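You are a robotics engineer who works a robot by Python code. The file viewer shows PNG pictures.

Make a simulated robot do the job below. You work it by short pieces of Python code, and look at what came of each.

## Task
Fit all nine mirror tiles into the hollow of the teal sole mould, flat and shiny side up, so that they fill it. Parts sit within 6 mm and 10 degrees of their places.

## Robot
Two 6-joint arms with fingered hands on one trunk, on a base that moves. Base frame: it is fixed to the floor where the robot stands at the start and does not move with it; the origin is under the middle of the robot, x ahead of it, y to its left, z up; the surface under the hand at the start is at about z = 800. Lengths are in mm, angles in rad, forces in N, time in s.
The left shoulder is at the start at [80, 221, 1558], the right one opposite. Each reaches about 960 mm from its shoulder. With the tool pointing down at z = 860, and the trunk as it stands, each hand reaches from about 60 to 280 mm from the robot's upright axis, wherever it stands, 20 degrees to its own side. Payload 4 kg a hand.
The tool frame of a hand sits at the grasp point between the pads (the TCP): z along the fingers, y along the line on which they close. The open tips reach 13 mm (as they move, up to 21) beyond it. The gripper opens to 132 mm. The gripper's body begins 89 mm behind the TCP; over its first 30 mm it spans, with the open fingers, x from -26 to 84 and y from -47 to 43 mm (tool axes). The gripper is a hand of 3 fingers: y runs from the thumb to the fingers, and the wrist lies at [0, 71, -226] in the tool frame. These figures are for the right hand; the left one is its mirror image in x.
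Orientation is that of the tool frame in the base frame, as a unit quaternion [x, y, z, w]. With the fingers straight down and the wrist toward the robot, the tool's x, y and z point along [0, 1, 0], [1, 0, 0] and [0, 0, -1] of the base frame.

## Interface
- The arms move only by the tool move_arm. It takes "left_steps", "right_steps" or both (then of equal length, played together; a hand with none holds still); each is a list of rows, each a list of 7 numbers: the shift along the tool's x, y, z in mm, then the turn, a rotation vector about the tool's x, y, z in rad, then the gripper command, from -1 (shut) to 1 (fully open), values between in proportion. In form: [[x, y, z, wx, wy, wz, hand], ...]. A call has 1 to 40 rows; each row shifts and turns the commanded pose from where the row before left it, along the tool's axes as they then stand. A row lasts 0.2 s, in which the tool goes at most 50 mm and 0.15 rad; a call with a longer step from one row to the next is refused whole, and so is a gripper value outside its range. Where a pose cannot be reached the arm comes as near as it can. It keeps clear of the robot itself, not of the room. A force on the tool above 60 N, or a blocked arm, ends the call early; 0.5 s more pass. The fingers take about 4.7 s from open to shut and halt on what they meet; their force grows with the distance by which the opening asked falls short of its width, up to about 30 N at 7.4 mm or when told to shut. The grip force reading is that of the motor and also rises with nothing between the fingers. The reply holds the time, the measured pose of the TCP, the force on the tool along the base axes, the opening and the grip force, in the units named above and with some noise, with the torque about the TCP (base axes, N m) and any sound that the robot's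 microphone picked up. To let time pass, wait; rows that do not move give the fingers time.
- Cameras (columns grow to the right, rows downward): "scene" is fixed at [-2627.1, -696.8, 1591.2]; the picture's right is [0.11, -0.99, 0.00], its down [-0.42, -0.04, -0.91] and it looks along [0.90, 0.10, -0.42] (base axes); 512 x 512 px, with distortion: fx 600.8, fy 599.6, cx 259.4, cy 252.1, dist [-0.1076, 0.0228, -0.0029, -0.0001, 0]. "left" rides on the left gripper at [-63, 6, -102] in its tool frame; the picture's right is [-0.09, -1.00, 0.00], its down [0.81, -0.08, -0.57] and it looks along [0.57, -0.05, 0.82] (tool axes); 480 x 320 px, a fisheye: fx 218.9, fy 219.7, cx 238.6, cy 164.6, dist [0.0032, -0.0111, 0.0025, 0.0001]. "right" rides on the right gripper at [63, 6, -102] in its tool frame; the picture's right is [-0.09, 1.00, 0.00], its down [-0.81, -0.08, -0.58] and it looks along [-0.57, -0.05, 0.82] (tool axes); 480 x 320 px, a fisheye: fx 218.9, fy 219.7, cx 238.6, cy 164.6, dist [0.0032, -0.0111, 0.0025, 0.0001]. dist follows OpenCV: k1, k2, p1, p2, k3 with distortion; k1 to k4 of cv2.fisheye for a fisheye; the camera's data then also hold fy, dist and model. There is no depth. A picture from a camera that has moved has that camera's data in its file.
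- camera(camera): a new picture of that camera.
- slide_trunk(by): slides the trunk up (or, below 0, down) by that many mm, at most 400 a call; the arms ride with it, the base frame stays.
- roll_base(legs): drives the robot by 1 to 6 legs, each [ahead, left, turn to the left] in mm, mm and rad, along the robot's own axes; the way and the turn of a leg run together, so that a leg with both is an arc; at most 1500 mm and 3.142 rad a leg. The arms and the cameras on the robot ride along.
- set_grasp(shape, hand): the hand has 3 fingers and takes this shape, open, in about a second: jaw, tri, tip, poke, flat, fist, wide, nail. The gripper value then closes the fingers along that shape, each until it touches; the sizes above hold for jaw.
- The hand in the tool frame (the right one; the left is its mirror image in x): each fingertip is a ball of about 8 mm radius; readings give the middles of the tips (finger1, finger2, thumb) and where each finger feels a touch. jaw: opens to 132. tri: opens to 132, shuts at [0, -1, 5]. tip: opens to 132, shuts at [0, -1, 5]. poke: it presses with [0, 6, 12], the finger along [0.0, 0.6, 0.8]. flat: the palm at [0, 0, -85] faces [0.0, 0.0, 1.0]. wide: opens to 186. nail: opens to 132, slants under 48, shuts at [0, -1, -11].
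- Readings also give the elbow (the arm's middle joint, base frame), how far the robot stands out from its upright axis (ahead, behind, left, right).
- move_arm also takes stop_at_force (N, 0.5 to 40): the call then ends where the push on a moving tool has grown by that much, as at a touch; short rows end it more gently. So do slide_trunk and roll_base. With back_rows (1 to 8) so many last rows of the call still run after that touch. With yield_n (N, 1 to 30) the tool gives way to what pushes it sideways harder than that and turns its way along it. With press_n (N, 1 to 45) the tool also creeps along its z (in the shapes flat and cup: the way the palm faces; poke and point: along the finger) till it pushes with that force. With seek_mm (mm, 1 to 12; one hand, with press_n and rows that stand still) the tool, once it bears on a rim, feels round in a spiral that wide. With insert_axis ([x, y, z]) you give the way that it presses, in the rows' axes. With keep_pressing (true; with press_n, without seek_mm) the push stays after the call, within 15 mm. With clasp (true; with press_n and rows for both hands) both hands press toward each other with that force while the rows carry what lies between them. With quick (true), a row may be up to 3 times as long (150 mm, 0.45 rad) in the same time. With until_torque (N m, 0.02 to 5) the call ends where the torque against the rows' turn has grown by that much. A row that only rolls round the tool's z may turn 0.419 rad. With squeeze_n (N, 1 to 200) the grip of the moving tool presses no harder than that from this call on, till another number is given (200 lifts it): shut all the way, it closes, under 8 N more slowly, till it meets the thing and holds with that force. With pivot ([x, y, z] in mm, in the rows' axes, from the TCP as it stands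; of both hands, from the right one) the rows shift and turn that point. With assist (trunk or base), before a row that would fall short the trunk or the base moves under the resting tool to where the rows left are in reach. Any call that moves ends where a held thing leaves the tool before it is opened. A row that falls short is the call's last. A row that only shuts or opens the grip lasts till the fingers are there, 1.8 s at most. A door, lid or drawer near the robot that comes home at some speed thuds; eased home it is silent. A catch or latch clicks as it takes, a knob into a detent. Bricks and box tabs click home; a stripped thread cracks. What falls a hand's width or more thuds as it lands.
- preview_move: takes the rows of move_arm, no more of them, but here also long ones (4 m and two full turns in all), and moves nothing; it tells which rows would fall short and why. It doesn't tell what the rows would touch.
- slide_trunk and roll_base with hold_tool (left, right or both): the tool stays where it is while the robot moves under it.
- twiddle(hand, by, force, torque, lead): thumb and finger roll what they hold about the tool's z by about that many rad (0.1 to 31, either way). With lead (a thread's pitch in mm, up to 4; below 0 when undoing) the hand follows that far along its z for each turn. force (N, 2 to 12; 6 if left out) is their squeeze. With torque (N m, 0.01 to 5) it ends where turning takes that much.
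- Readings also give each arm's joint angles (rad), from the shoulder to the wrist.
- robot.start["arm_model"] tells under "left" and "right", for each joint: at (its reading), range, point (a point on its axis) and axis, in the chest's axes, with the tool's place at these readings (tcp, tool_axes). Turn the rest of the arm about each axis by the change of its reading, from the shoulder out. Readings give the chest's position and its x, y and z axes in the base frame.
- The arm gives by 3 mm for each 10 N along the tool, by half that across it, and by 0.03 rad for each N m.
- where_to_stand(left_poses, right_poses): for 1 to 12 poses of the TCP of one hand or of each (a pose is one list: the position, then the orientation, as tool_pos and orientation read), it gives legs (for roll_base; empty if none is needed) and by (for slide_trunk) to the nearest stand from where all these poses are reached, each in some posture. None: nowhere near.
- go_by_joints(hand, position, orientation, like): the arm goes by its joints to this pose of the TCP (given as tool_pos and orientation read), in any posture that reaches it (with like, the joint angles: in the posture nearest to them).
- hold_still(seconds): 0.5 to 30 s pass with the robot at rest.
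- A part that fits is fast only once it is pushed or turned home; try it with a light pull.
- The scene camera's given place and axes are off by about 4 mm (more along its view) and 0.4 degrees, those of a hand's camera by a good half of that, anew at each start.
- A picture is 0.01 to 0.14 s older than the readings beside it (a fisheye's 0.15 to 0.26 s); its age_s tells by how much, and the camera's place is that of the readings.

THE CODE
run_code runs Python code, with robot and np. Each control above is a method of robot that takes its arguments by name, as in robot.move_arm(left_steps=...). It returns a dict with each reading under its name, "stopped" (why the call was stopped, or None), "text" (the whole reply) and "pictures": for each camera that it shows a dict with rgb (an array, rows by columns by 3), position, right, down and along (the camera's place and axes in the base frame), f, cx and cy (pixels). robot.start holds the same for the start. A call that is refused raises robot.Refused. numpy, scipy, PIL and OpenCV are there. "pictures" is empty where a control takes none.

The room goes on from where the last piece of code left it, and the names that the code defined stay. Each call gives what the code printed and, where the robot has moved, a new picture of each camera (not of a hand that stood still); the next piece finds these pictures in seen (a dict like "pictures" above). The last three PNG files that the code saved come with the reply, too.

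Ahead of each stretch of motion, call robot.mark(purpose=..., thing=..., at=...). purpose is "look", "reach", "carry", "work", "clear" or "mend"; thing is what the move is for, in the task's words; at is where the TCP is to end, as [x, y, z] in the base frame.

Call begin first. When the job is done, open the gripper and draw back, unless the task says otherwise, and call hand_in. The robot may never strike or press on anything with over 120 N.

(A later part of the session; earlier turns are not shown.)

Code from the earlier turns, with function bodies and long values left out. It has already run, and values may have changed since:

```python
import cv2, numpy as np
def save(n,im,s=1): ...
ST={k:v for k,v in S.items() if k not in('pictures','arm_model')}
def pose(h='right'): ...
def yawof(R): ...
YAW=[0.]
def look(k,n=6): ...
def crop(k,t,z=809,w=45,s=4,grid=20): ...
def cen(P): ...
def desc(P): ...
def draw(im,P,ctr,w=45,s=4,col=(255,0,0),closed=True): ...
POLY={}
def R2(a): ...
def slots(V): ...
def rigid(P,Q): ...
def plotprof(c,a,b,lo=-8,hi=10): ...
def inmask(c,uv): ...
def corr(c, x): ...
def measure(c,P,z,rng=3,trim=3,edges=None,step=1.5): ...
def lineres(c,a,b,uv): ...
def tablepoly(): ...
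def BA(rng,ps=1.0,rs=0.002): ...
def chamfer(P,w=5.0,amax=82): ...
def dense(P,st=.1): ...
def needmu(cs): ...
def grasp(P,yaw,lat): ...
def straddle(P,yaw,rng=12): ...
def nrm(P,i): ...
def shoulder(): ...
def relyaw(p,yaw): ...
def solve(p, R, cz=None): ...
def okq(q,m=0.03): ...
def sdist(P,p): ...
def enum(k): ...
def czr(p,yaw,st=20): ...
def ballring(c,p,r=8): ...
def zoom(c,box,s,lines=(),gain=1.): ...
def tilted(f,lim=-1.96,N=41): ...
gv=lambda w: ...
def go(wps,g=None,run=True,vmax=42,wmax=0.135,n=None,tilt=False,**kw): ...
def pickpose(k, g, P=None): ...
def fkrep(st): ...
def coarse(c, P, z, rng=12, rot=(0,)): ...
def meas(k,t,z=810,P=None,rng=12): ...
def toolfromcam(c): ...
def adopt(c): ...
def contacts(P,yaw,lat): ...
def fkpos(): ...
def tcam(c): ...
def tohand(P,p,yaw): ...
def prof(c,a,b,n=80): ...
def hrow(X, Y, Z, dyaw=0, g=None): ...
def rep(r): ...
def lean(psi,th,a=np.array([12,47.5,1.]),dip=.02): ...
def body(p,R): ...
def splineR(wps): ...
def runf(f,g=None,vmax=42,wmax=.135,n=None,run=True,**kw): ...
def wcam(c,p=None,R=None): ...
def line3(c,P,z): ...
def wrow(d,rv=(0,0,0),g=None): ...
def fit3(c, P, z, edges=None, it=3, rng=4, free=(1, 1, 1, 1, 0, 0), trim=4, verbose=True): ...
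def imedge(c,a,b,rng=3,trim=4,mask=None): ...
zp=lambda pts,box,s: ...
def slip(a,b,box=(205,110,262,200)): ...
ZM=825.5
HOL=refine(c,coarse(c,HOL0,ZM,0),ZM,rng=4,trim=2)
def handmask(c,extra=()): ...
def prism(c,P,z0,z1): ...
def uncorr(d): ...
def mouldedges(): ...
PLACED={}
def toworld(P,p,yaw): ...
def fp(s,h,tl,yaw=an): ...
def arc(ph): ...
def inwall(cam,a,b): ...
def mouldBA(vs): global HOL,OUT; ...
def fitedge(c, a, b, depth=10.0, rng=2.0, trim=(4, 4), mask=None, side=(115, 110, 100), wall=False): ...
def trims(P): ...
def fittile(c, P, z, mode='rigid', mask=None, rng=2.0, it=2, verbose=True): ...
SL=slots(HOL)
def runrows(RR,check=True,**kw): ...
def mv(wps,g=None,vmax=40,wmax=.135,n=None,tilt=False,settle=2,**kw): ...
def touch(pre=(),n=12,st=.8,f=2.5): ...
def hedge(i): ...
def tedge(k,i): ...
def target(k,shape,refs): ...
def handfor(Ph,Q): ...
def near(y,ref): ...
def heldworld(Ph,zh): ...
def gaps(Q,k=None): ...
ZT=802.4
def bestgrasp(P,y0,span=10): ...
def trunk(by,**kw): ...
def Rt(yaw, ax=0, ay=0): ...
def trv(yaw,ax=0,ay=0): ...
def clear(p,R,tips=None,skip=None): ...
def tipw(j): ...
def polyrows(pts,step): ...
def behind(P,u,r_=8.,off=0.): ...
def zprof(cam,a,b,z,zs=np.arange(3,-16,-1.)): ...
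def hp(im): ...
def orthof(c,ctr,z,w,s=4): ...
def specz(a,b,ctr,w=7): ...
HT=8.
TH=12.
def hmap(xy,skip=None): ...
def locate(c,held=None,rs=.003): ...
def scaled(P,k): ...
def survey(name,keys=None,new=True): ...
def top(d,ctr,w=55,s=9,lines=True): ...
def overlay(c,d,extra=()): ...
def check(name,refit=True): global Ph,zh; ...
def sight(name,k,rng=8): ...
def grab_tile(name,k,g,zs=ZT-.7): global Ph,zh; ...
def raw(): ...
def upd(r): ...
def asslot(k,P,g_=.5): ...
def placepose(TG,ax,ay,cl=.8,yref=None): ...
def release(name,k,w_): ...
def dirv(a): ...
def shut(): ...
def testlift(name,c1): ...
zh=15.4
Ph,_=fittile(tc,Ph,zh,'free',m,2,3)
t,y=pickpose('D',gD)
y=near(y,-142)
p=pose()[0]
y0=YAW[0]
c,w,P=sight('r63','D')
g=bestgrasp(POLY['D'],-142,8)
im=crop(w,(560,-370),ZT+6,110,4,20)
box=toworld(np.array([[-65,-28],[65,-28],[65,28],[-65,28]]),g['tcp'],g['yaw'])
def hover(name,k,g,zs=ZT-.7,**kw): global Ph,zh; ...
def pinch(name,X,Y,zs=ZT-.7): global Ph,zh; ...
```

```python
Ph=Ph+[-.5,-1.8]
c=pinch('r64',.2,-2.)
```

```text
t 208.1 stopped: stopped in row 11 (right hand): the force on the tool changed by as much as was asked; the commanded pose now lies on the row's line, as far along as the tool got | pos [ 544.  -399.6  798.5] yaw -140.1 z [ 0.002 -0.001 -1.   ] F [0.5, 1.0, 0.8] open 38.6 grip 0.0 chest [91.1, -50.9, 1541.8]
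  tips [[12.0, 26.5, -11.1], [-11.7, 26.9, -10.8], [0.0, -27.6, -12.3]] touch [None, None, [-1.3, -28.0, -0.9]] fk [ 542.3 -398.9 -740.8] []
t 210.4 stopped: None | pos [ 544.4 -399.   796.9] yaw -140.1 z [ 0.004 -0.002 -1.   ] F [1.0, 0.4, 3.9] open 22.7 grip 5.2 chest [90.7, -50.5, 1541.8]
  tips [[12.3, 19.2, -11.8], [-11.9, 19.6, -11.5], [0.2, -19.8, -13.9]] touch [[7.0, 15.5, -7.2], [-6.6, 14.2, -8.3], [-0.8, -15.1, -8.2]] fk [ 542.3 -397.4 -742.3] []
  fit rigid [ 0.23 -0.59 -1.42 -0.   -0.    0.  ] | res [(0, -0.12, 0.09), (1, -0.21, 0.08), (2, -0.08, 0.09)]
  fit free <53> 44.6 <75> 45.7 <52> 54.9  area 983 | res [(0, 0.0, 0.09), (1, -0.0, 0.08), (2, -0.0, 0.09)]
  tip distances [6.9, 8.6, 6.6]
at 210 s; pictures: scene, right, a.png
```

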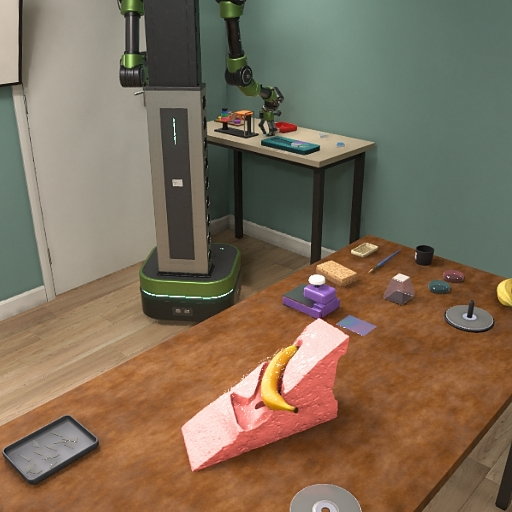

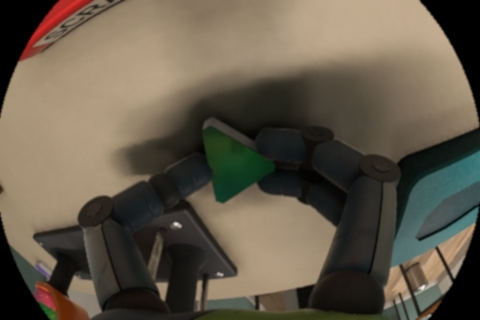

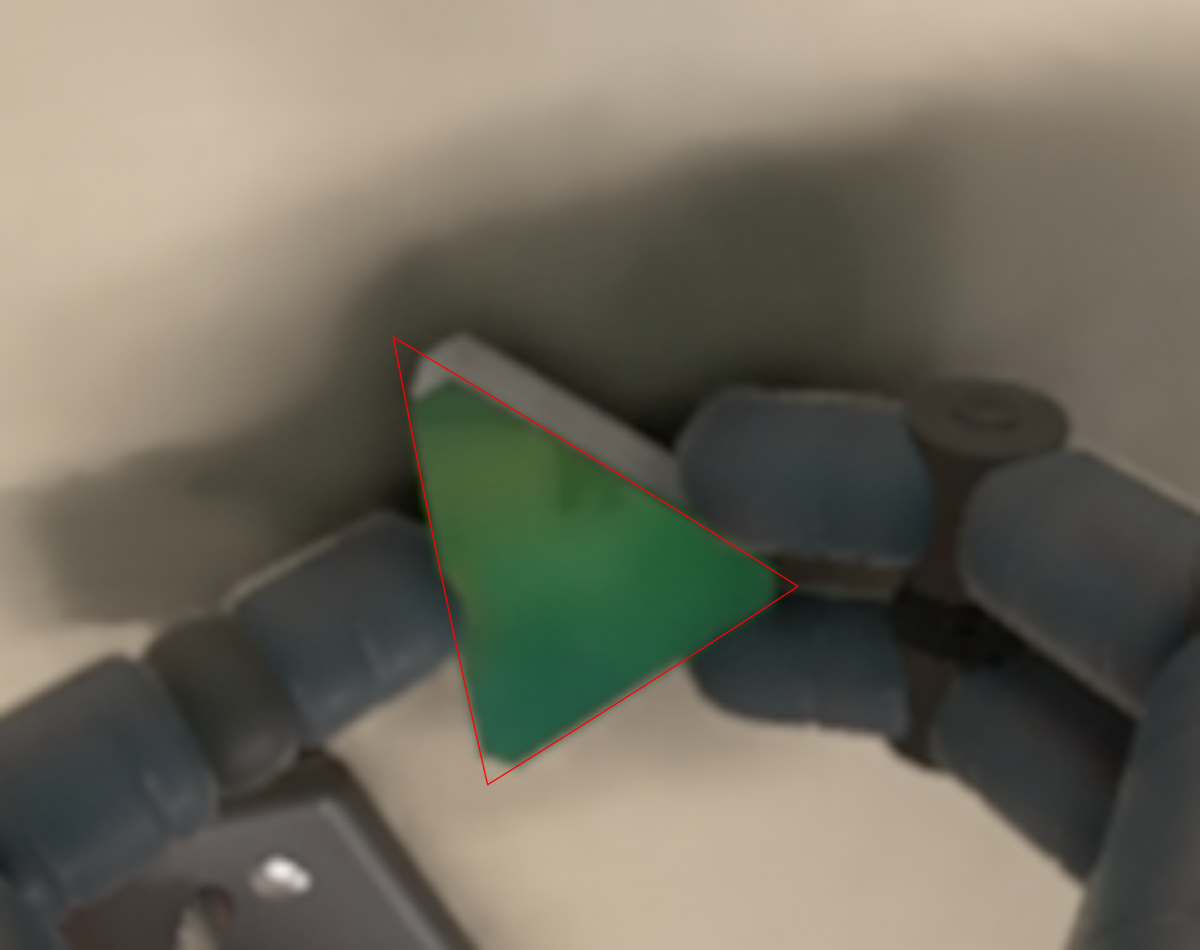

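```python
robot.mark(purpose='carry',thing='green triangular mirror tile',at=[319.,-551.,827.])
c2=testlift('r65',c)
Ph,zh=fittile(tcam(c2),Ph,zh,'rigid',handmask(c2),1.5)
FIN=target('D',Ph,[(0,hedge(8),.3),(2,tedge('H',2),.3)]); print(gaps(FIN),cen(FIN)-cen(SL['D']))
for g0,g2 in [(2.5,4),(2.5,8),(2.5,12),(2.5,16),(2.5,22)]:
  TG=target('D',Ph,[(0,hedge(8),g0),(2,tedge('H',2),g2)]); print(gaps(TG))
  for ax,ay in [(0,0),(5,0),(9,0)]:
    p,y=placepose(TG,ax,ay,.8,42); print([cz for cz in range(1400,1590,15) if okq(solve(p,Rt(y,ax,ay),cz))][:1])
```

```text
t 211.2 stopped: None | pos [ 541.9 -398.7  806.4] yaw -140.1 z [ 0.002 -0.001 -1.   ] F [0.5, 0.0, -0.6] open 22.3 grip 4.9 chest [90.7, -50.7, 1541.8]
  tips [[12.3, 19.2, -11.8], [-11.9, 19.6, -11.5], [0.3, -21.3, -12.2]] touch [[7.3, 14.9, -7.1], [-5.9, 14.8, -8.4], [-0.1, -12.2, -11.6]] fk [ 542.4 -397.4 -733.3] []
  fit rigid [ 0.17  0.24 -0.06 -0.   -0.    0.  ] | res [(0, -0.13, 0.08), (1, -0.25, 0.08), (2, -0.26, 0.1)]
  fit rigid [ 0.17  0.24 -0.06 -0.   -0.    0.  ] | res [(0, -0.13, 0.08), (1, -0.25, 0.08), (2, -0.26, 0.1)]
target shift [-0.02 -2.73 -1.05] res [ 0.74 -0.74 -0.57  0.57]
{'h7': 4.9, 'h8': -0.4, 'C': 7.4, 'H': -0.3} [-0.01750117 -2.73266039]
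target shift [-0.93  4.13 -1.05] res [ 0.74 -0.74 -0.57  0.57]
{'h8': 1.8, 'H': 3.5}
place [ 318.4 -552.5  831.3] yaw 41.4 tip clear [13.7  9.4  0.8] corner heights [9.4 9.4 9.4]
[1400]
place [ 318.  -552.8  829.5] yaw 41.4 tip clear [10.2  5.8  0.8] corner heights [8.7 5.6 8.7]
[1400]
place [ 317.7 -553.1  828.1] yaw 41.5 tip clear [7.4 3.  0.8] corner heights [8.2 2.6 8.2]
[1400]
target shift [ 0.04  9.19 -1.05] res [ 0.74 -0.74 -0.57  0.57]
{'h8': 2.0, 'h9': 2.4, 'H': 7.6}
place [ 319.4 -547.4  831.3] yaw 41.4 tip clear [13.7  9.4  0.8] corner heights [9.4 9.4 9.4]
[1400]
place [ 319.  -547.7  829.2] yaw 41.4 tip clear [9.9 5.6 0.8] corner heights [8.4 5.3 8.4]
[1400]
place [ 318.7 -548.   827.8] yaw 41.5 tip clear [7.1 2.7 0.8] corner heights [7.9 2.4 7.9]
[1400]
target shift [ 1.02 14.25 -1.05] res [ 0.74 -0.74 -0.57  0.57]
{'h8': 2.2, 'h9': 2.7}
place [ 320.3 -542.3  830.5] yaw 41.4 tip clear [12.9  8.6  0.8] corner heights [8.6 8.6 8.6]
[1400]
place [ 320.  -542.7  828.7] yaw 41.4 tip clear [9.4 5.1 0.8] corner heights [7.9 4.8 7.9]
[1400]
place [ 319.7 -542.9  826.8] yaw 41.5 tip clear [6.  1.6 0.8] corner heights [6.8 1.3 6.8]
[1400]
target shift [ 2.   19.32 -1.05] res [ 0.74 -0.74 -0.57  0.57]
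{'h8': 2.4, 'h9': 2.9}
place [ 321.3 -537.3  826.2] yaw 41.4 tip clear [8.6 4.3 0.8] corner heights [4.3 4.3 4.3]
[1400]
place [ 320.9 -537.6  824.5] yaw 41.4 tip clear [5.1 0.8 1.4] corner heights [3.7 0.6 3.7]
[1400]
place [ 320.6 -537.9  825.9] yaw 41.5 tip clear [5.2 0.8 4.7] corner heights [6.  0.4 6. ]
[1400]
target shift [ 3.46 26.91 -1.05] res [ 0.74 -0.74 -0.57  0.57]
{'h1': 1.2, 'h8': 2.7, 'h9': 3.6}
place [ 322.8 -529.7  822.4] yaw 41.4 tip clear [4.8 1.5 0.8] corner heights [0.5 0.5 0.5]
[1400]
place [ 322.4 -530.   823.5] yaw 41.4 tip clear [4.2 0.8 5.6] corner heights [ 2.7 -0.3  2.7]
[1400]
place [ 322.1 -530.3  825. ] yaw 41.5 tip clear [4.2 0.8 9.3] corner heights [ 5.1 -0.5  5.1]
[1400]
at 211 s; pictures: scene, right, a.png
```

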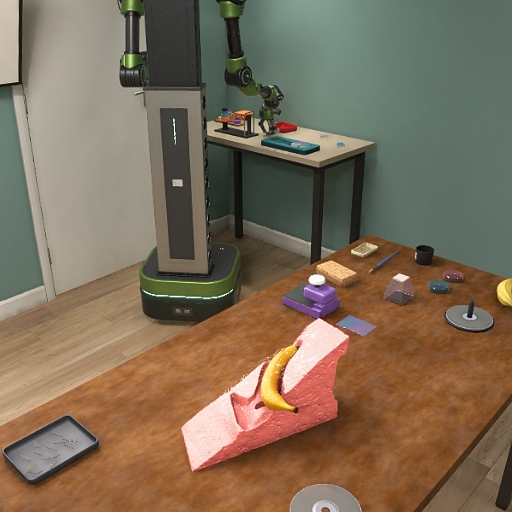

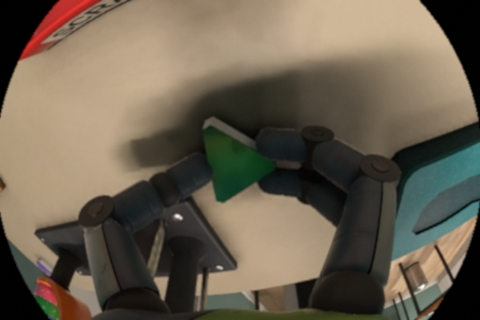

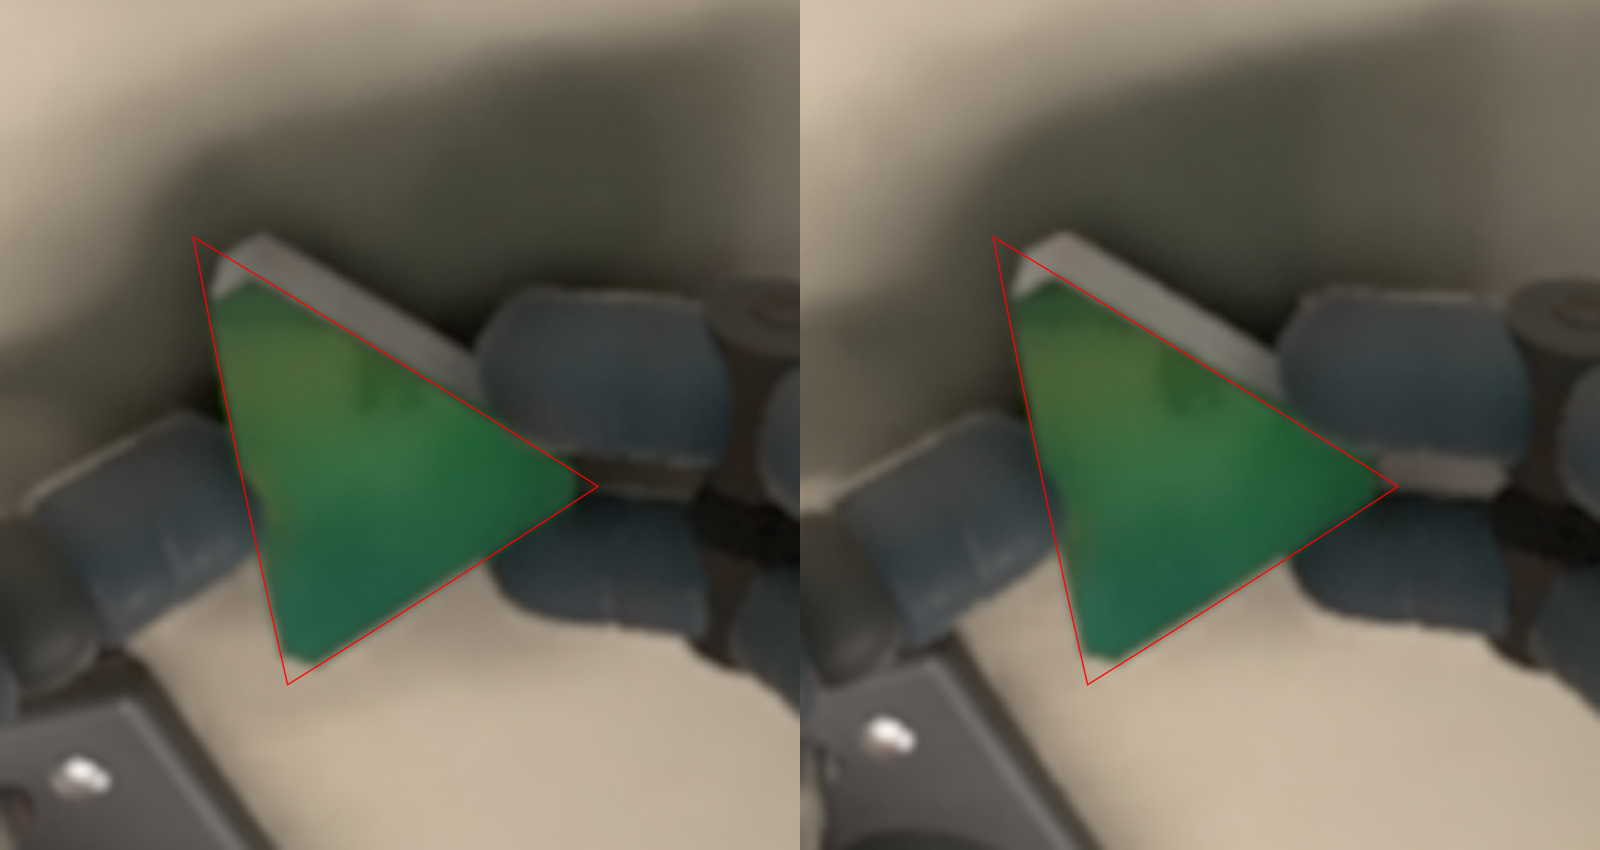

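```python
TG=target('D',Ph,[(0,hedge(8),2.8),(2,tedge('H',2),4.5)]); print(gaps(TG))
AX,AY=11,3; p,y=placepose(TG,AX,AY,.8,42); p0=pose()[0]
robot.mark(purpose='carry',thing='green triangular mirror tile',at=p.round(1).tolist())
mv([(p0+[-3,-6,36],YAW[0]),((460,-465,880),-105),((p[0]+8,p[1]+4,p[2]+40),y-10,trv(y,AX,AY)),((p[0],p[1],p[2]+15),y,trv(y,AX,AY))],tilt=True)
c,tc,d,e,th=check('r66')
```

```text
target shift [-1.06  5.06 -1.05] res [ 0.74 -0.74 -0.57  0.57]
{'h8': 2.1, 'H': 4.0}
place [ 317.6 -552.5  827.5] yaw 41.1 tip clear [5.4 2.2 0.8] corner heights [9.2 1.2 6.4]
tilt max 0.26 ends 0.0 0.0
t 217.4 stopped: None | pos [ 317.2 -553.5  843.7] yaw 40.9 z [-0.111 -0.162 -0.981] F [0.0, 0.2, 0.3] open 22.2 grip 5.3 chest [90.4, -51.0, 1541.8]
  tips [[12.3, 19.2, -11.8], [-11.9, 19.6, -11.5], [0.3, -21.3, -12.2]] touch [[7.0, 15.1, -6.5], [-6.1, 14.9, -6.6], [-0.4, -12.6, -12.0]] fk [ 317.7 -552.9 -696.9] []
located: edges 11 med 0.11 tool [ 318.14 -554.63  844.27] yaw 40.85 [-0.1164 -0.1643 -0.9795] vs reading [ 0.9 -1.1  0.6]
  fit rigid [ 0.48 -0.29  0.34  0.   -0.   -0.  ] | res [(0, 1.17, 0.13), (1, 0.08, 0.08), (2, 0.51, 0.2)]
  to target [-1.11  2.05] turn -0.25 bottom over rim [25.8 17.7 23.3] {'h8': 0.8, 'H': 3.6} tip clear [22.1 18.9 17.7]
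at 217 s; pictures: scene, right, a.png
```

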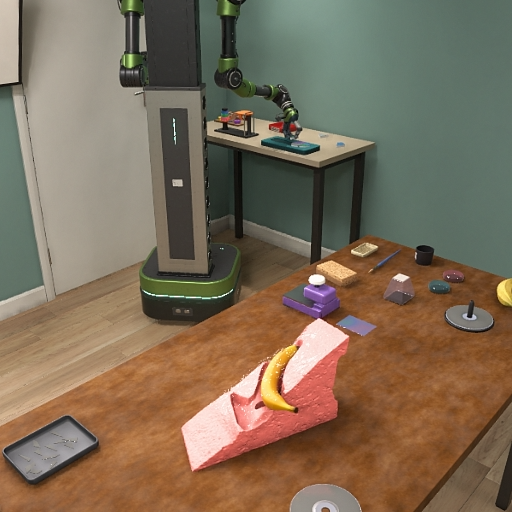

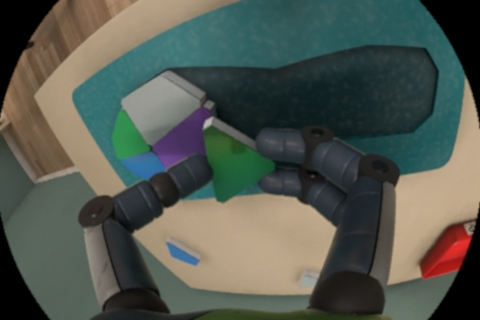

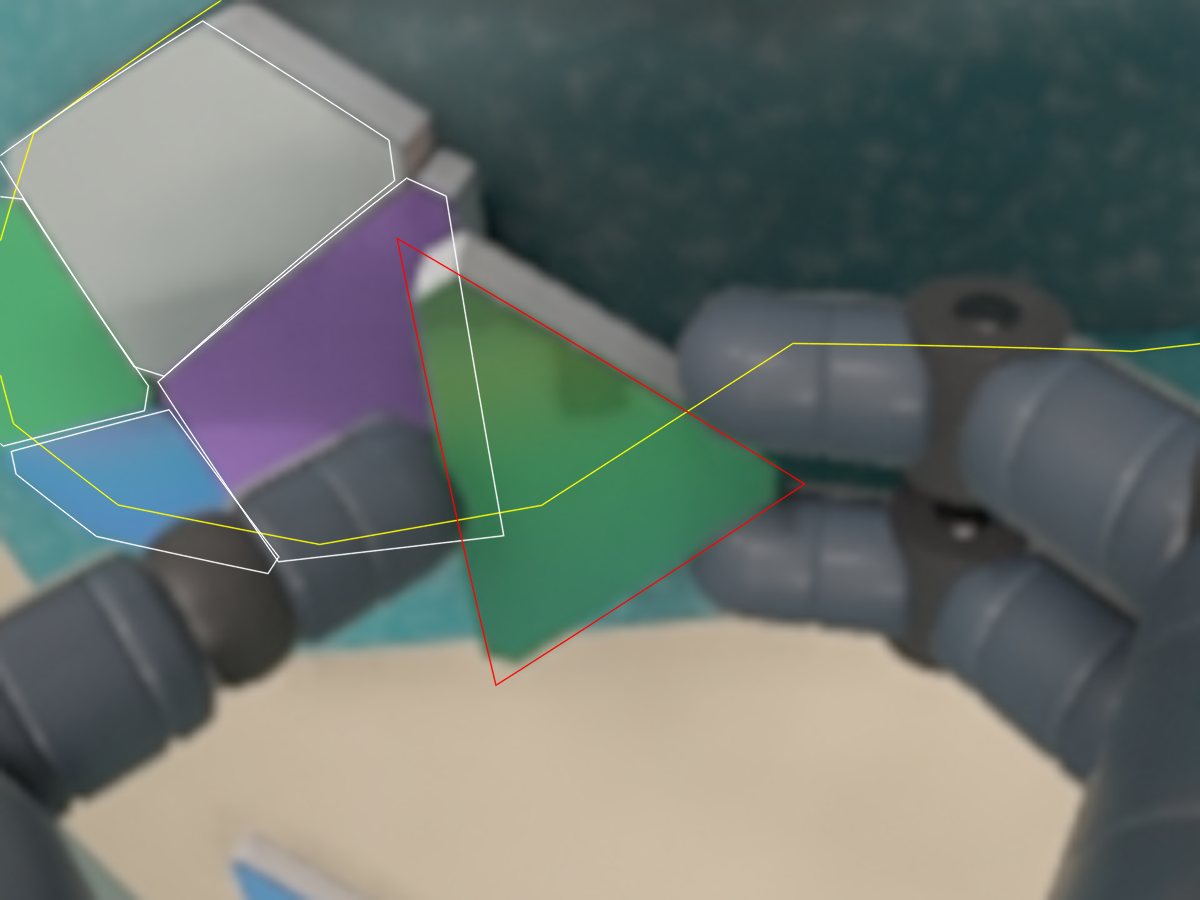

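```python
Ph,zh=fittile(tcam(c2),Ph,zh,'rigid',handmask(c2),2)
p,y=placepose(TG,AX,AY,.8,42)
mv([((p[0],p[1],p[2]+7),y,trv(y,AX,AY)),((p[0],p[1],p[2]),y,trv(y,AX,AY))],vmax=3.5,stop_at_force=3)
c,tc,d,e,th=check('r67',False)
```

```text
fit rigid [-0.47  0.29 -0.35 -0.   -0.    0.  ] | res [(0, -0.13, 0.08), (1, -0.26, 0.08), (2, -0.25, 0.1)]
place [ 317.6 -552.5  827.5] yaw 41.1 tip clear [5.4 2.2 0.8] corner heights [9.2 1.2 6.4]
t 219.3 stopped: None | pos [ 318.8 -551.2  826.5] yaw 41.4 z [-0.1   -0.16  -0.982] F [0.0, 0.0, 1.7] open 22.2 grip 5.0 chest [90.4, -50.8, 1541.8]
  tips [[12.3, 19.2, -11.8], [-11.9, 19.6, -11.5], [0.3, -21.3, -12.2]] touch [[6.5, 14.9, -6.9], [-5.8, 15.3, -7.3], [1.3, -14.0, -10.1]] fk [ 318.7 -550.7 -712.8] []
located: edges 11 med 0.10 tool [ 318.28 -552.65  827.42] yaw 41.68 [-0.1038 -0.1642 -0.981 ] vs reading [-0.5 -1.4  0.9]
  to target [-0.61  0.19] turn -0.30 bottom over rim [9.2 1.2 6.2] {'h8': 1.6, 'H': 4.4} tip clear [5.3 2.3 0.6]
at 219 s; pictures: scene, right, a.png
```

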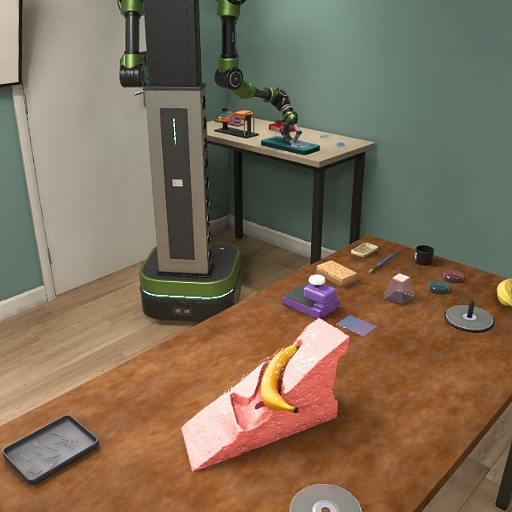

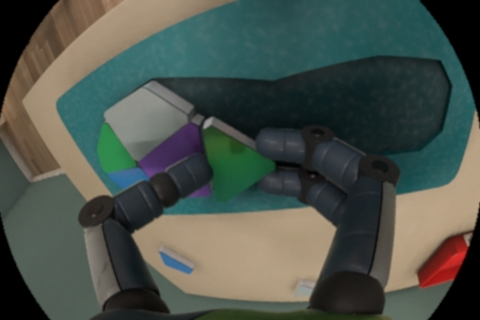

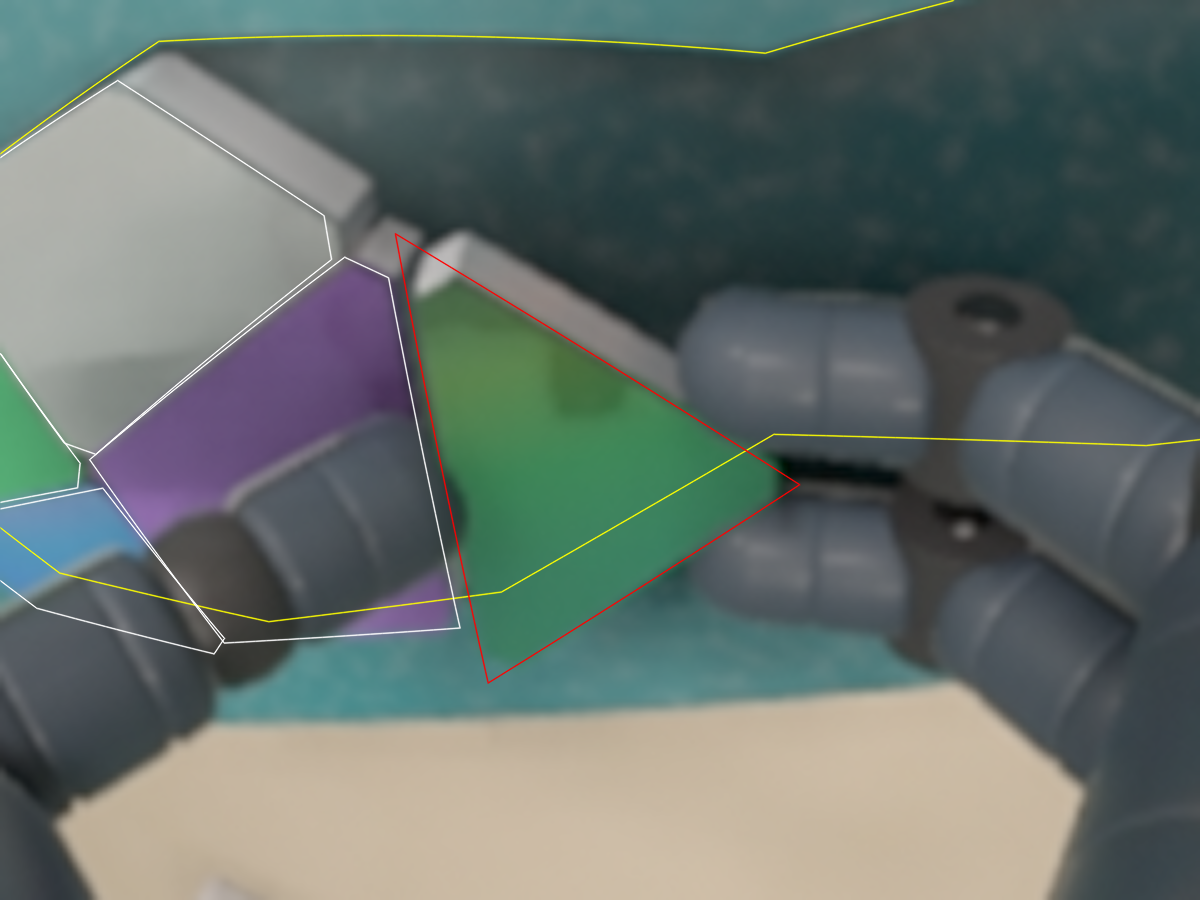

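```python
robot.mark(purpose='clear',thing='green triangular mirror tile',at=(pose()[0]+[-1,.2,1]).round(1).tolist())
runrows([wrow([-1,.2,1.0])])
c,d=release('r68','D',29)
```

```text
t 220.1 stopped: None | pos [ 316.9 -551.6  828.1] yaw 41.4 z [-0.1   -0.16  -0.982] F [1.0, -1.3, 0.9] open 22.3 grip 4.4 chest [90.4, -50.8, 1541.8]
  tips [[12.3, 19.2, -11.8], [-11.9, 19.6, -11.5], [0.3, -21.3, -12.2]] touch [[7.4, 15.5, -7.2], [-5.7, 15.4, -6.9], [1.8, -13.9, -10.1]] fk [ 316.7 -550.4 -712.8] []
t 221.2 stopped: None | pos [ 316.7 -551.3  827.7] yaw 41.4 z [-0.1   -0.16  -0.982] F [0.0, -0.8, -0.4] open 28.8 grip 0.1 chest [90.4, -50.9, 1541.8]
  tips [[12.3, 23.8, -10.4], [-12.1, 21.7, -9.6], [-0.1, -22.8, -11.7]] touch None fk [ 316.  -549.7 -713.4] []
located: edges 11 med 0.12 tool [ 316.15 -551.65  826.93] yaw 41.70 [-0.1037 -0.1636 -0.9811] vs reading [-0.5 -0.4 -0.8]
  fit rigid [-0.06  0.31 -0.14 -0.   -0.    0.  ] | res [(0, -0.04, 0.1), (1, -0.07, 0.08), (2, -0.09, 0.17)]
{'h8': 3.2, 'H': 3.6} [-0.6  0.8] tip clear [ 2.7 -0.4 -0. ]
at 221 s; pictures: scene, right, a.png
```

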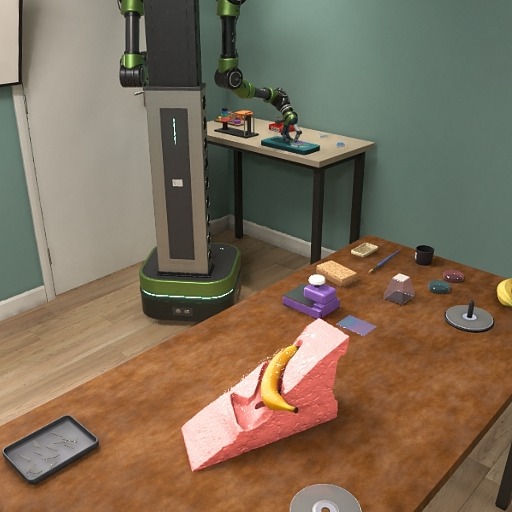

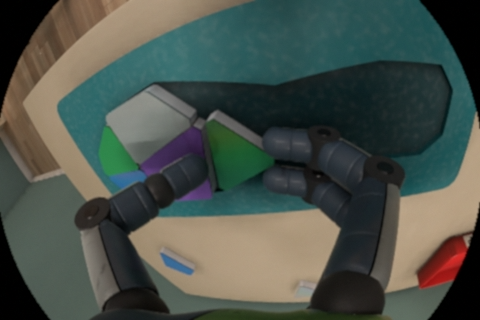

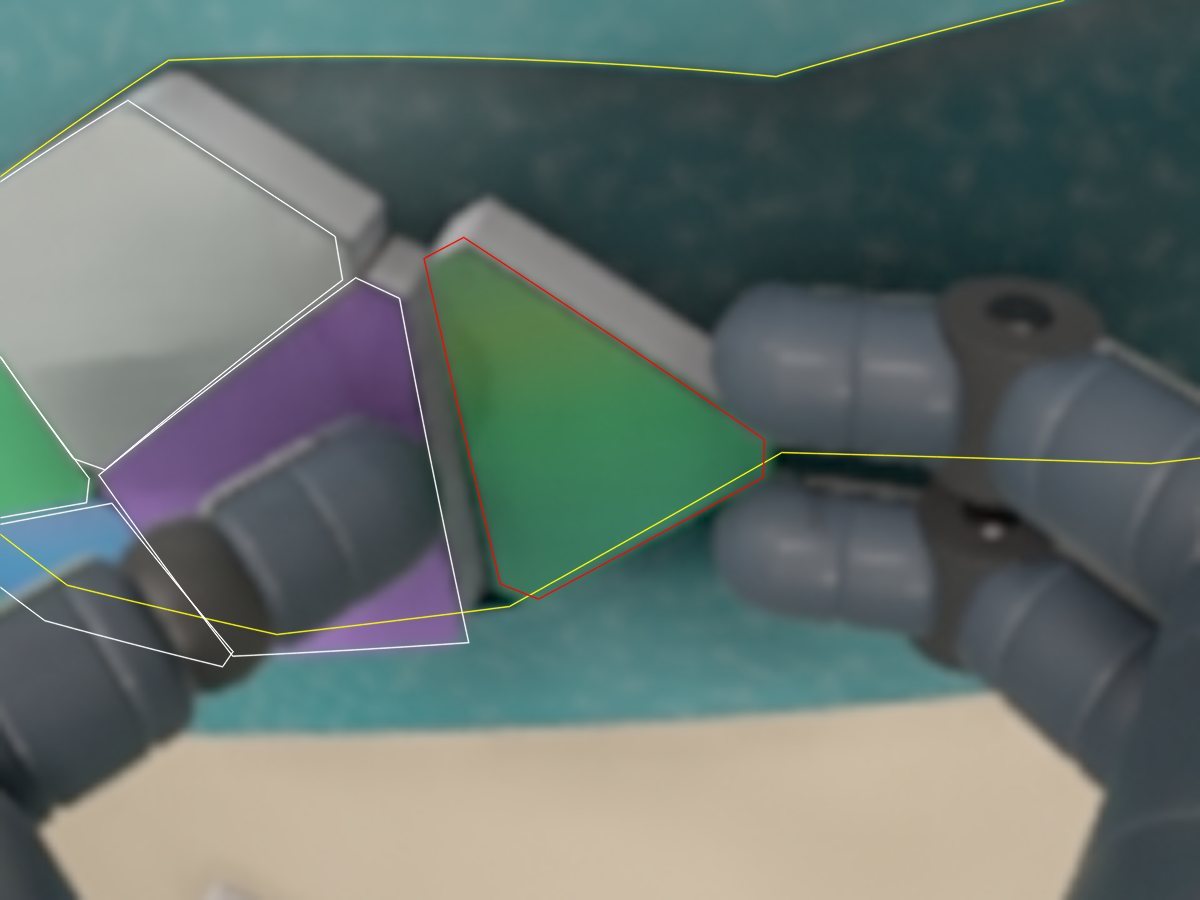

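```python
dv=cen(FIN)-cen(PLACED['D']); a=np.degrees(np.arctan2(dv[1],dv[0])); u=dirv(a-3); print(dv,a)
s=next(s for s in np.arange(0,30,.1) if sdist(FIN,tipw(0)[:2]+u*s)<7); print('travel',s)
p=pose()[0]; robot.mark(purpose='work',thing='green triangular mirror tile',at=(p+np.r_[u*s,1]).round(1).tolist())
RR=[wrow(np.r_[u*1.5,.55],trv(YAW[0],.3,1))]*2+polyrows([np.r_[u*(s-6),0],np.r_[u*(s-3+1.8),0]],[1.5,.7])
runrows(RR,stop_at_force=2)
PLACED['D']=FIN.copy(); c,d=survey('r69',['D']); overlay(c,d); print(clear(*pose()))
```

```text
[ 1.6047869  -8.59414868] -79.42296031675393
travel 11.8
t 224.6 stopped: stopped in row 13 (right hand): the force on the tool changed by as much as was asked; the commanded pose now lies on the row's line, as far along as the tool got | pos [ 318.8 -562.5  828.7] yaw 41.5 z [-0.088 -0.194 -0.977] F [-0.7, 1.7, -0.5] open 29.2 grip 0.0 chest [90.4, -50.6, 1541.8]
  tips [[12.0, 24.3, -11.2], [-12.1, 21.7, -9.6], [-0.1, -22.8, -11.7]] touch [[6.9, 19.4, -2.3], None, None] fk [ 318.5 -563.8 -711.2] []
located: edges 9 med 0.08 tool [ 318.11 -564.94  829.07] yaw 42.05 [-0.0935 -0.1939 -0.9766] vs reading [-0.7 -2.4  0.4]
  fit rigid [ 0.59 -0.14 -0.04  0.    0.   -0.  ] | res [(0, 0.0, 0.1)]
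B {'h3': 0.5, 'h4': -0.1, 'h5': 4.1, 'E': 0.8, 'C': -0.1, 'H': 2.1} off slot [ 0.2 -0.8] -1.1 deg
E {'h4': 5.4, 'h5': -0.1, 'h6': -0.4, 'B': 0.9, 'C': 5.9, 'H': -0.7} off slot [ 0.4 -0.6] -0.3 deg
C {'h1': 2.0, 'h2': -0.1, 'h3': -0.3, 'B': -0.1, 'E': 5.9, 'H': 0.0} off slot [-0.7 -1.3] -1.8 deg
H {'h6': 2.8, 'h7': 1.9, 'B': 2.1, 'E': -0.6, 'C': 0.0, 'D': 0.2} off slot [-1.8  0.1] -3.3 deg
D {'h7': 4.5, 'h8': -1.0, 'H': 0.1} off slot [ 0.6 -2.9] -2.5 deg
[-5.56671459  1.70811351  2.350281  ]
at 225 s; pictures: scene, right, a.png
```

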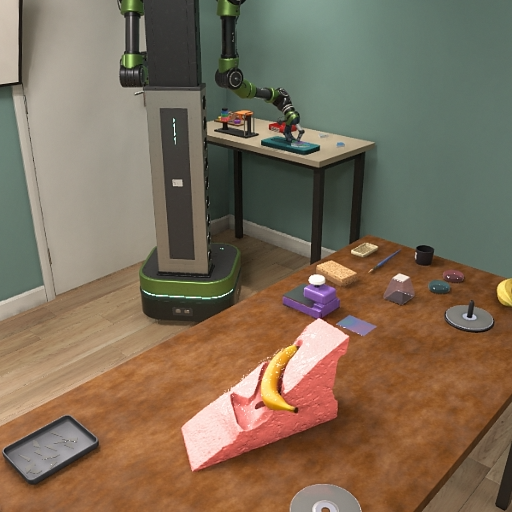

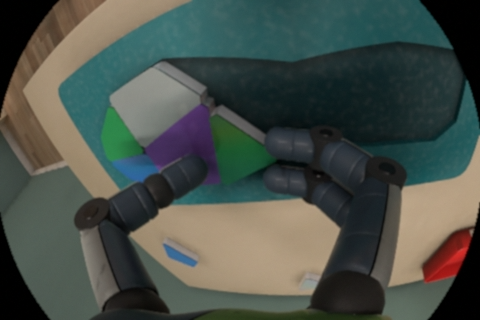

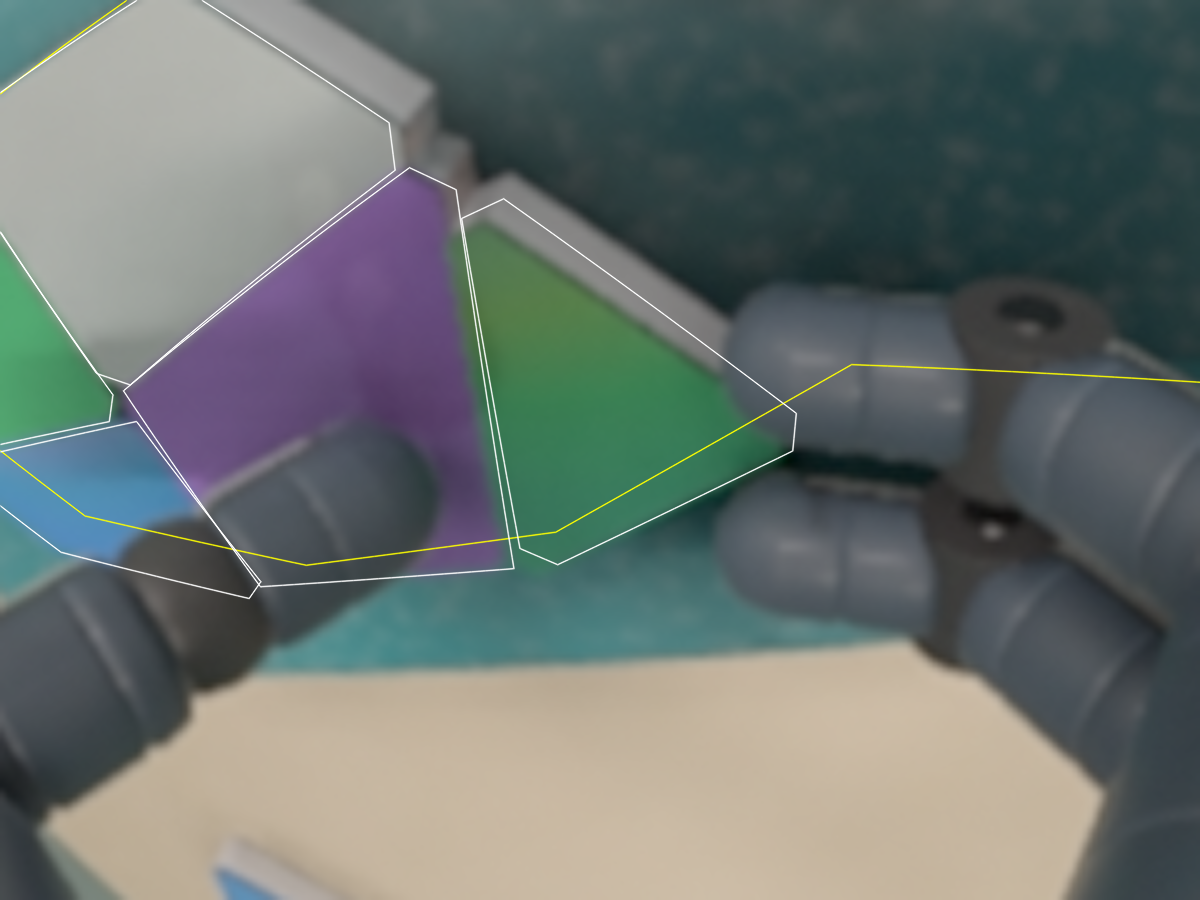

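```python
m=handmask(c)
Q=PLACED['D']+dirv(258)*2.
Q,_=fittile(d,Q,ZM+HT,'rigid',m,2,3); Qf,_=fittile(d,Q,ZM+HT,'free',m,1.5,3); print(cen(Q)-cen(SL['D']),cen(Qf)-cen(SL['D']),gaps(Qf,'D'))
PLACED['D']=Q
Hf,_=fittile(d,PLACED['H'],ZM+HT,'free',m,2,3)
im=top(d,(295,-570),65,8); 
for k in SL: draw(im,SL[k],(295,-570),65,8,(255,255,255))
save('a.png',im); save('b.png',top(d,(295,-570),65,8,False))
print(HOL.round(1))
```

```text
fit rigid [-0.24 -0.46  0.26  0.   -0.   -0.  ] | res [(0, 0.01, 0.1), (1, 0.03, 0.08), (2, 0.05, 0.14)]
  fit free <54> 44.9 <74> 46.4 <52> 54.8  area 999 | res [(0, 0.0, 0.1), (1, -0.0, 0.08), (2, -0.0, 0.14)]
[-0.08712719 -5.29425419] [ 0.27373069 -5.30068973] {'h7': 1.3, 'h8': -0.9, 'H': -1.9}
  fit free <105> 34.0 <95> 38.6 <102> 55.2 <57> 57.2  area 1978 | res [(0, 0.03, 0.31), (1, -0.0, 0.11), (2, -0.01, 0.16), (3, -0.0, 0.1)]
[[ 333.5 -462.1]
 [ 306.6 -507.2]
 [ 255.8 -544.1]
 [ 236.9 -579.9]
 [ 237.3 -615.1]
 [ 249.1 -636. ]
 [ 272.5 -638.2]
 [ 305.1 -617.5]
 [ 327.2 -584.3]
 [ 335.8 -539.7]
 [ 367.7 -510.8]
 [ 397.4 -472.9]
 [ 396.5 -453.5]
 [ 376.1 -434.5]
 [ 358.3 -434.3]]
at 225 s; pictures: a.png, b.png
```

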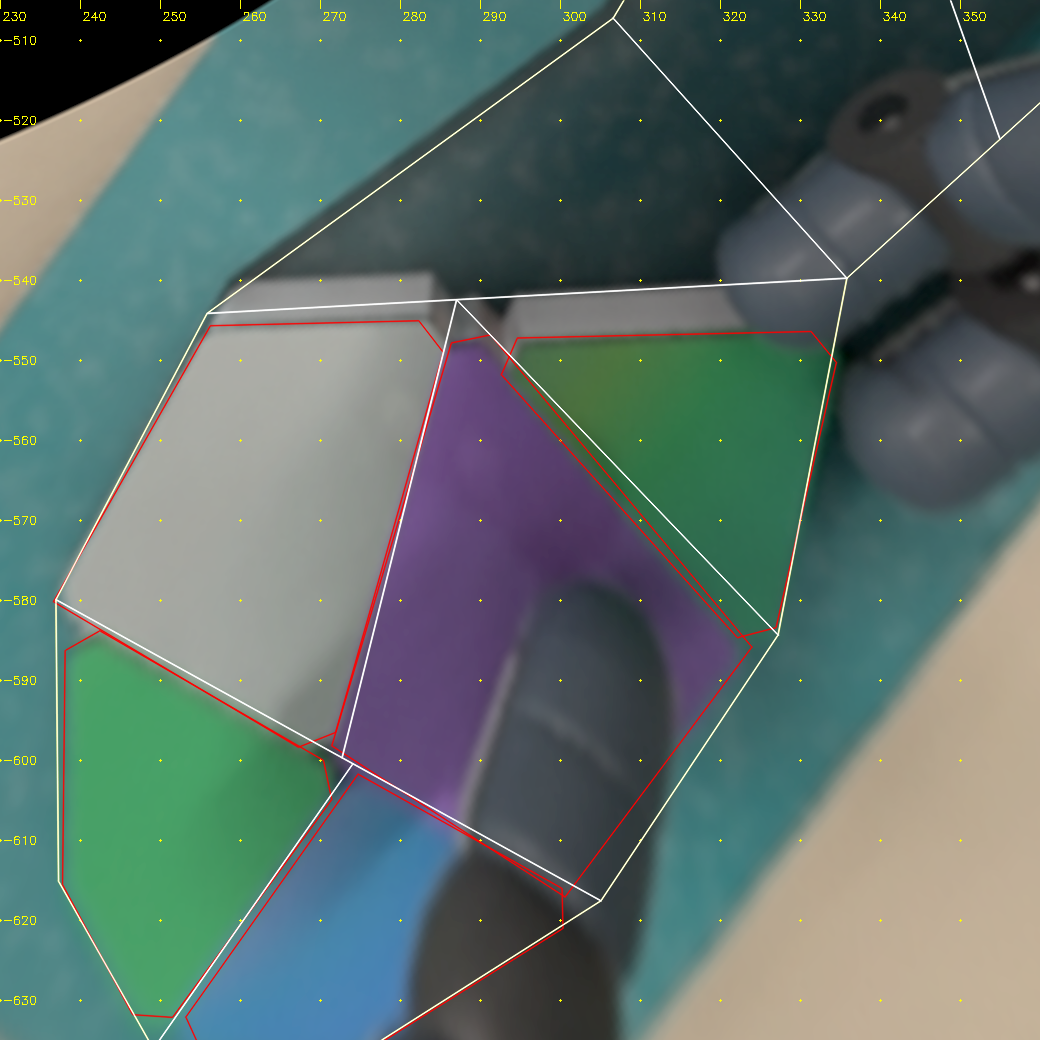

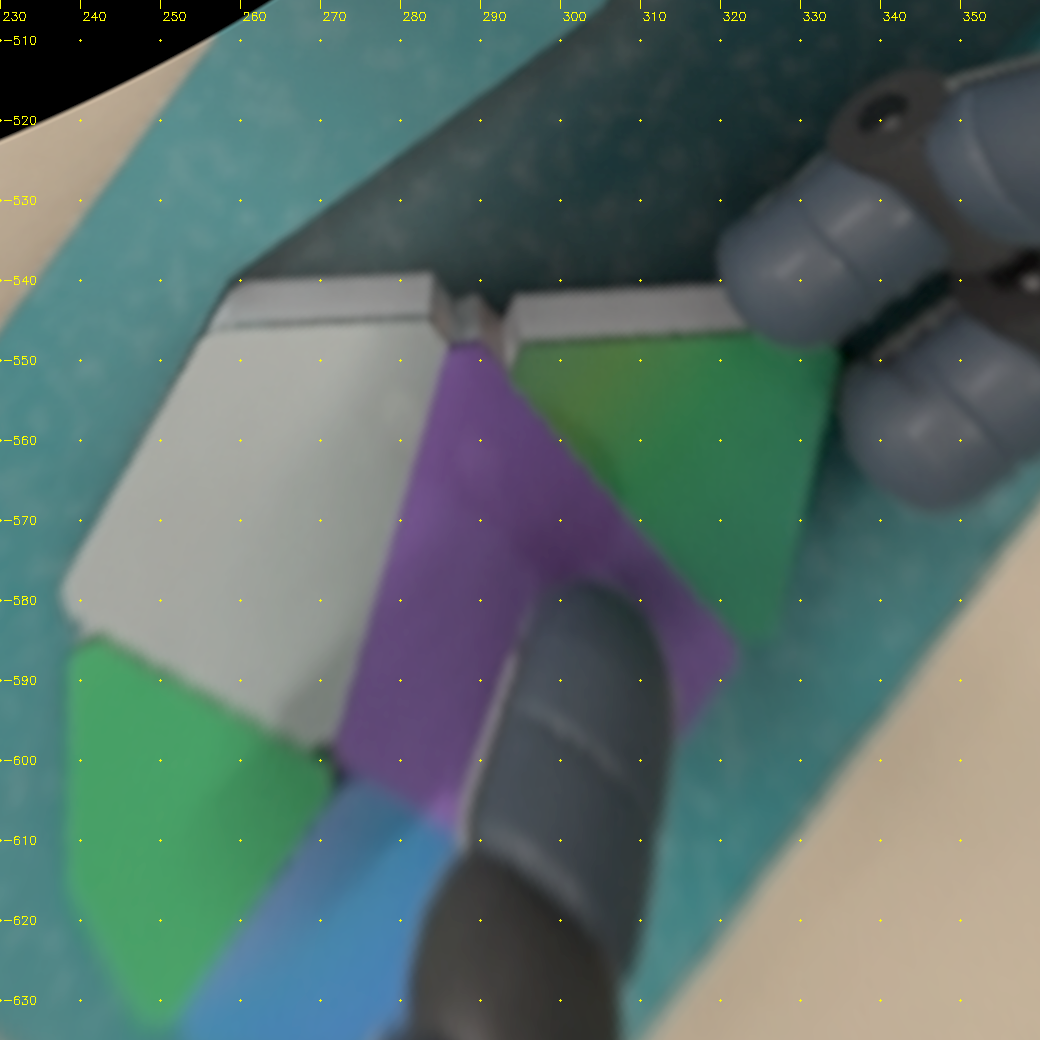

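```python
PLACED['H']=Hf
t0=tipw(0); goal=cen(PLACED['D'])+dirv(80)*5; dz=ZM+HT+8+1.5-t0[2]; print(t0,goal,dz)
p=pose()[0]; robot.mark(purpose='mend',thing='green triangular mirror tile',at=(p+np.r_[goal-t0[:2]+dirv(80)*3.3,dz-1.5]).round(1).tolist())
dxy=goal-t0[:2]
RR=polyrows([np.r_[0,.8,dz*.55],np.r_[dxy*.3,dz+.7],np.r_[dxy,dz+.5],np.r_[dxy,dz-4.5]],[4,6,6,.6])
r=runrows(RR,stop_at_force=1.5)
c,d=survey('r70',['C']); overlay(c,d); print(clear(*pose()),tipw(0))
```

```text
[ 328.88700545 -538.15390381  834.19207923] [ 317.45357295 -555.84751805] 8.80792077286651
t 228.6 stopped: stopped in row 16 (right hand): the force on the tool changed by as much as was asked; the commanded pose now lies on the row's line, as far along as the tool got | pos [ 308.1 -580.7  834.3] yaw 41.6 z [-0.089 -0.191 -0.977] F [-0.8, -0.7, 1.3] open 28.7 grip 0.2 chest [90.3, -50.8, 1541.8]
  tips [[12.1, 22.1, -11.4], [-12.1, 21.7, -9.6], [-0.1, -22.8, -11.7]] touch [[16.2, 24.9, -4.3], None, None] fk [ 306.8 -580.8 -706. ] []
located: edges 8 med 0.10 tool [ 307.36 -582.51  834.63] yaw 42.05 [-0.0938 -0.191  -0.9771] vs reading [-0.7 -1.8  0.3]
  fit rigid [ 0.16 -0.04  0.22  0.   -0.    0.  ] | res [(0, 0.41, 0.09), (1, 0.04, 0.12), (2, 0.41, 0.09), (3, -0.1, 0.1)]
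B {'h3': 0.5, 'h4': -0.1, 'h5': 4.1, 'E': 0.8, 'C': 0.1, 'H': 0.8} off slot [ 0.2 -0.8] -1.1 deg
E {'h4': 5.4, 'h5': -0.1, 'h6': -0.4, 'B': 0.9, 'C': 5.8, 'H': -1.1} off slot [ 0.4 -0.6] -0.3 deg
C {'h1': 2.1, 'h2': 0.2, 'h3': -0.1, 'B': 0.1, 'E': 5.8, 'H': -0.2, 'D': 7.8} off slot [-0.5 -1.3] -1.3 deg
H {'h6': 2.8, 'h7': 2.2, 'B': 0.8, 'E': -1.1, 'C': -0.2, 'D': -0.3} off slot [-2.4 -1. ] -2.4 deg
D {'h7': 1.8, 'h8': -0.7, 'C': 7.8, 'H': -0.3} off slot [-0.1 -5.3] -1.9 deg
[-0.9548213   0.20148313  7.87408947] [ 316.48069812 -557.05684876  840.4451787 ]
at 229 s; pictures: scene, right, a.png
```

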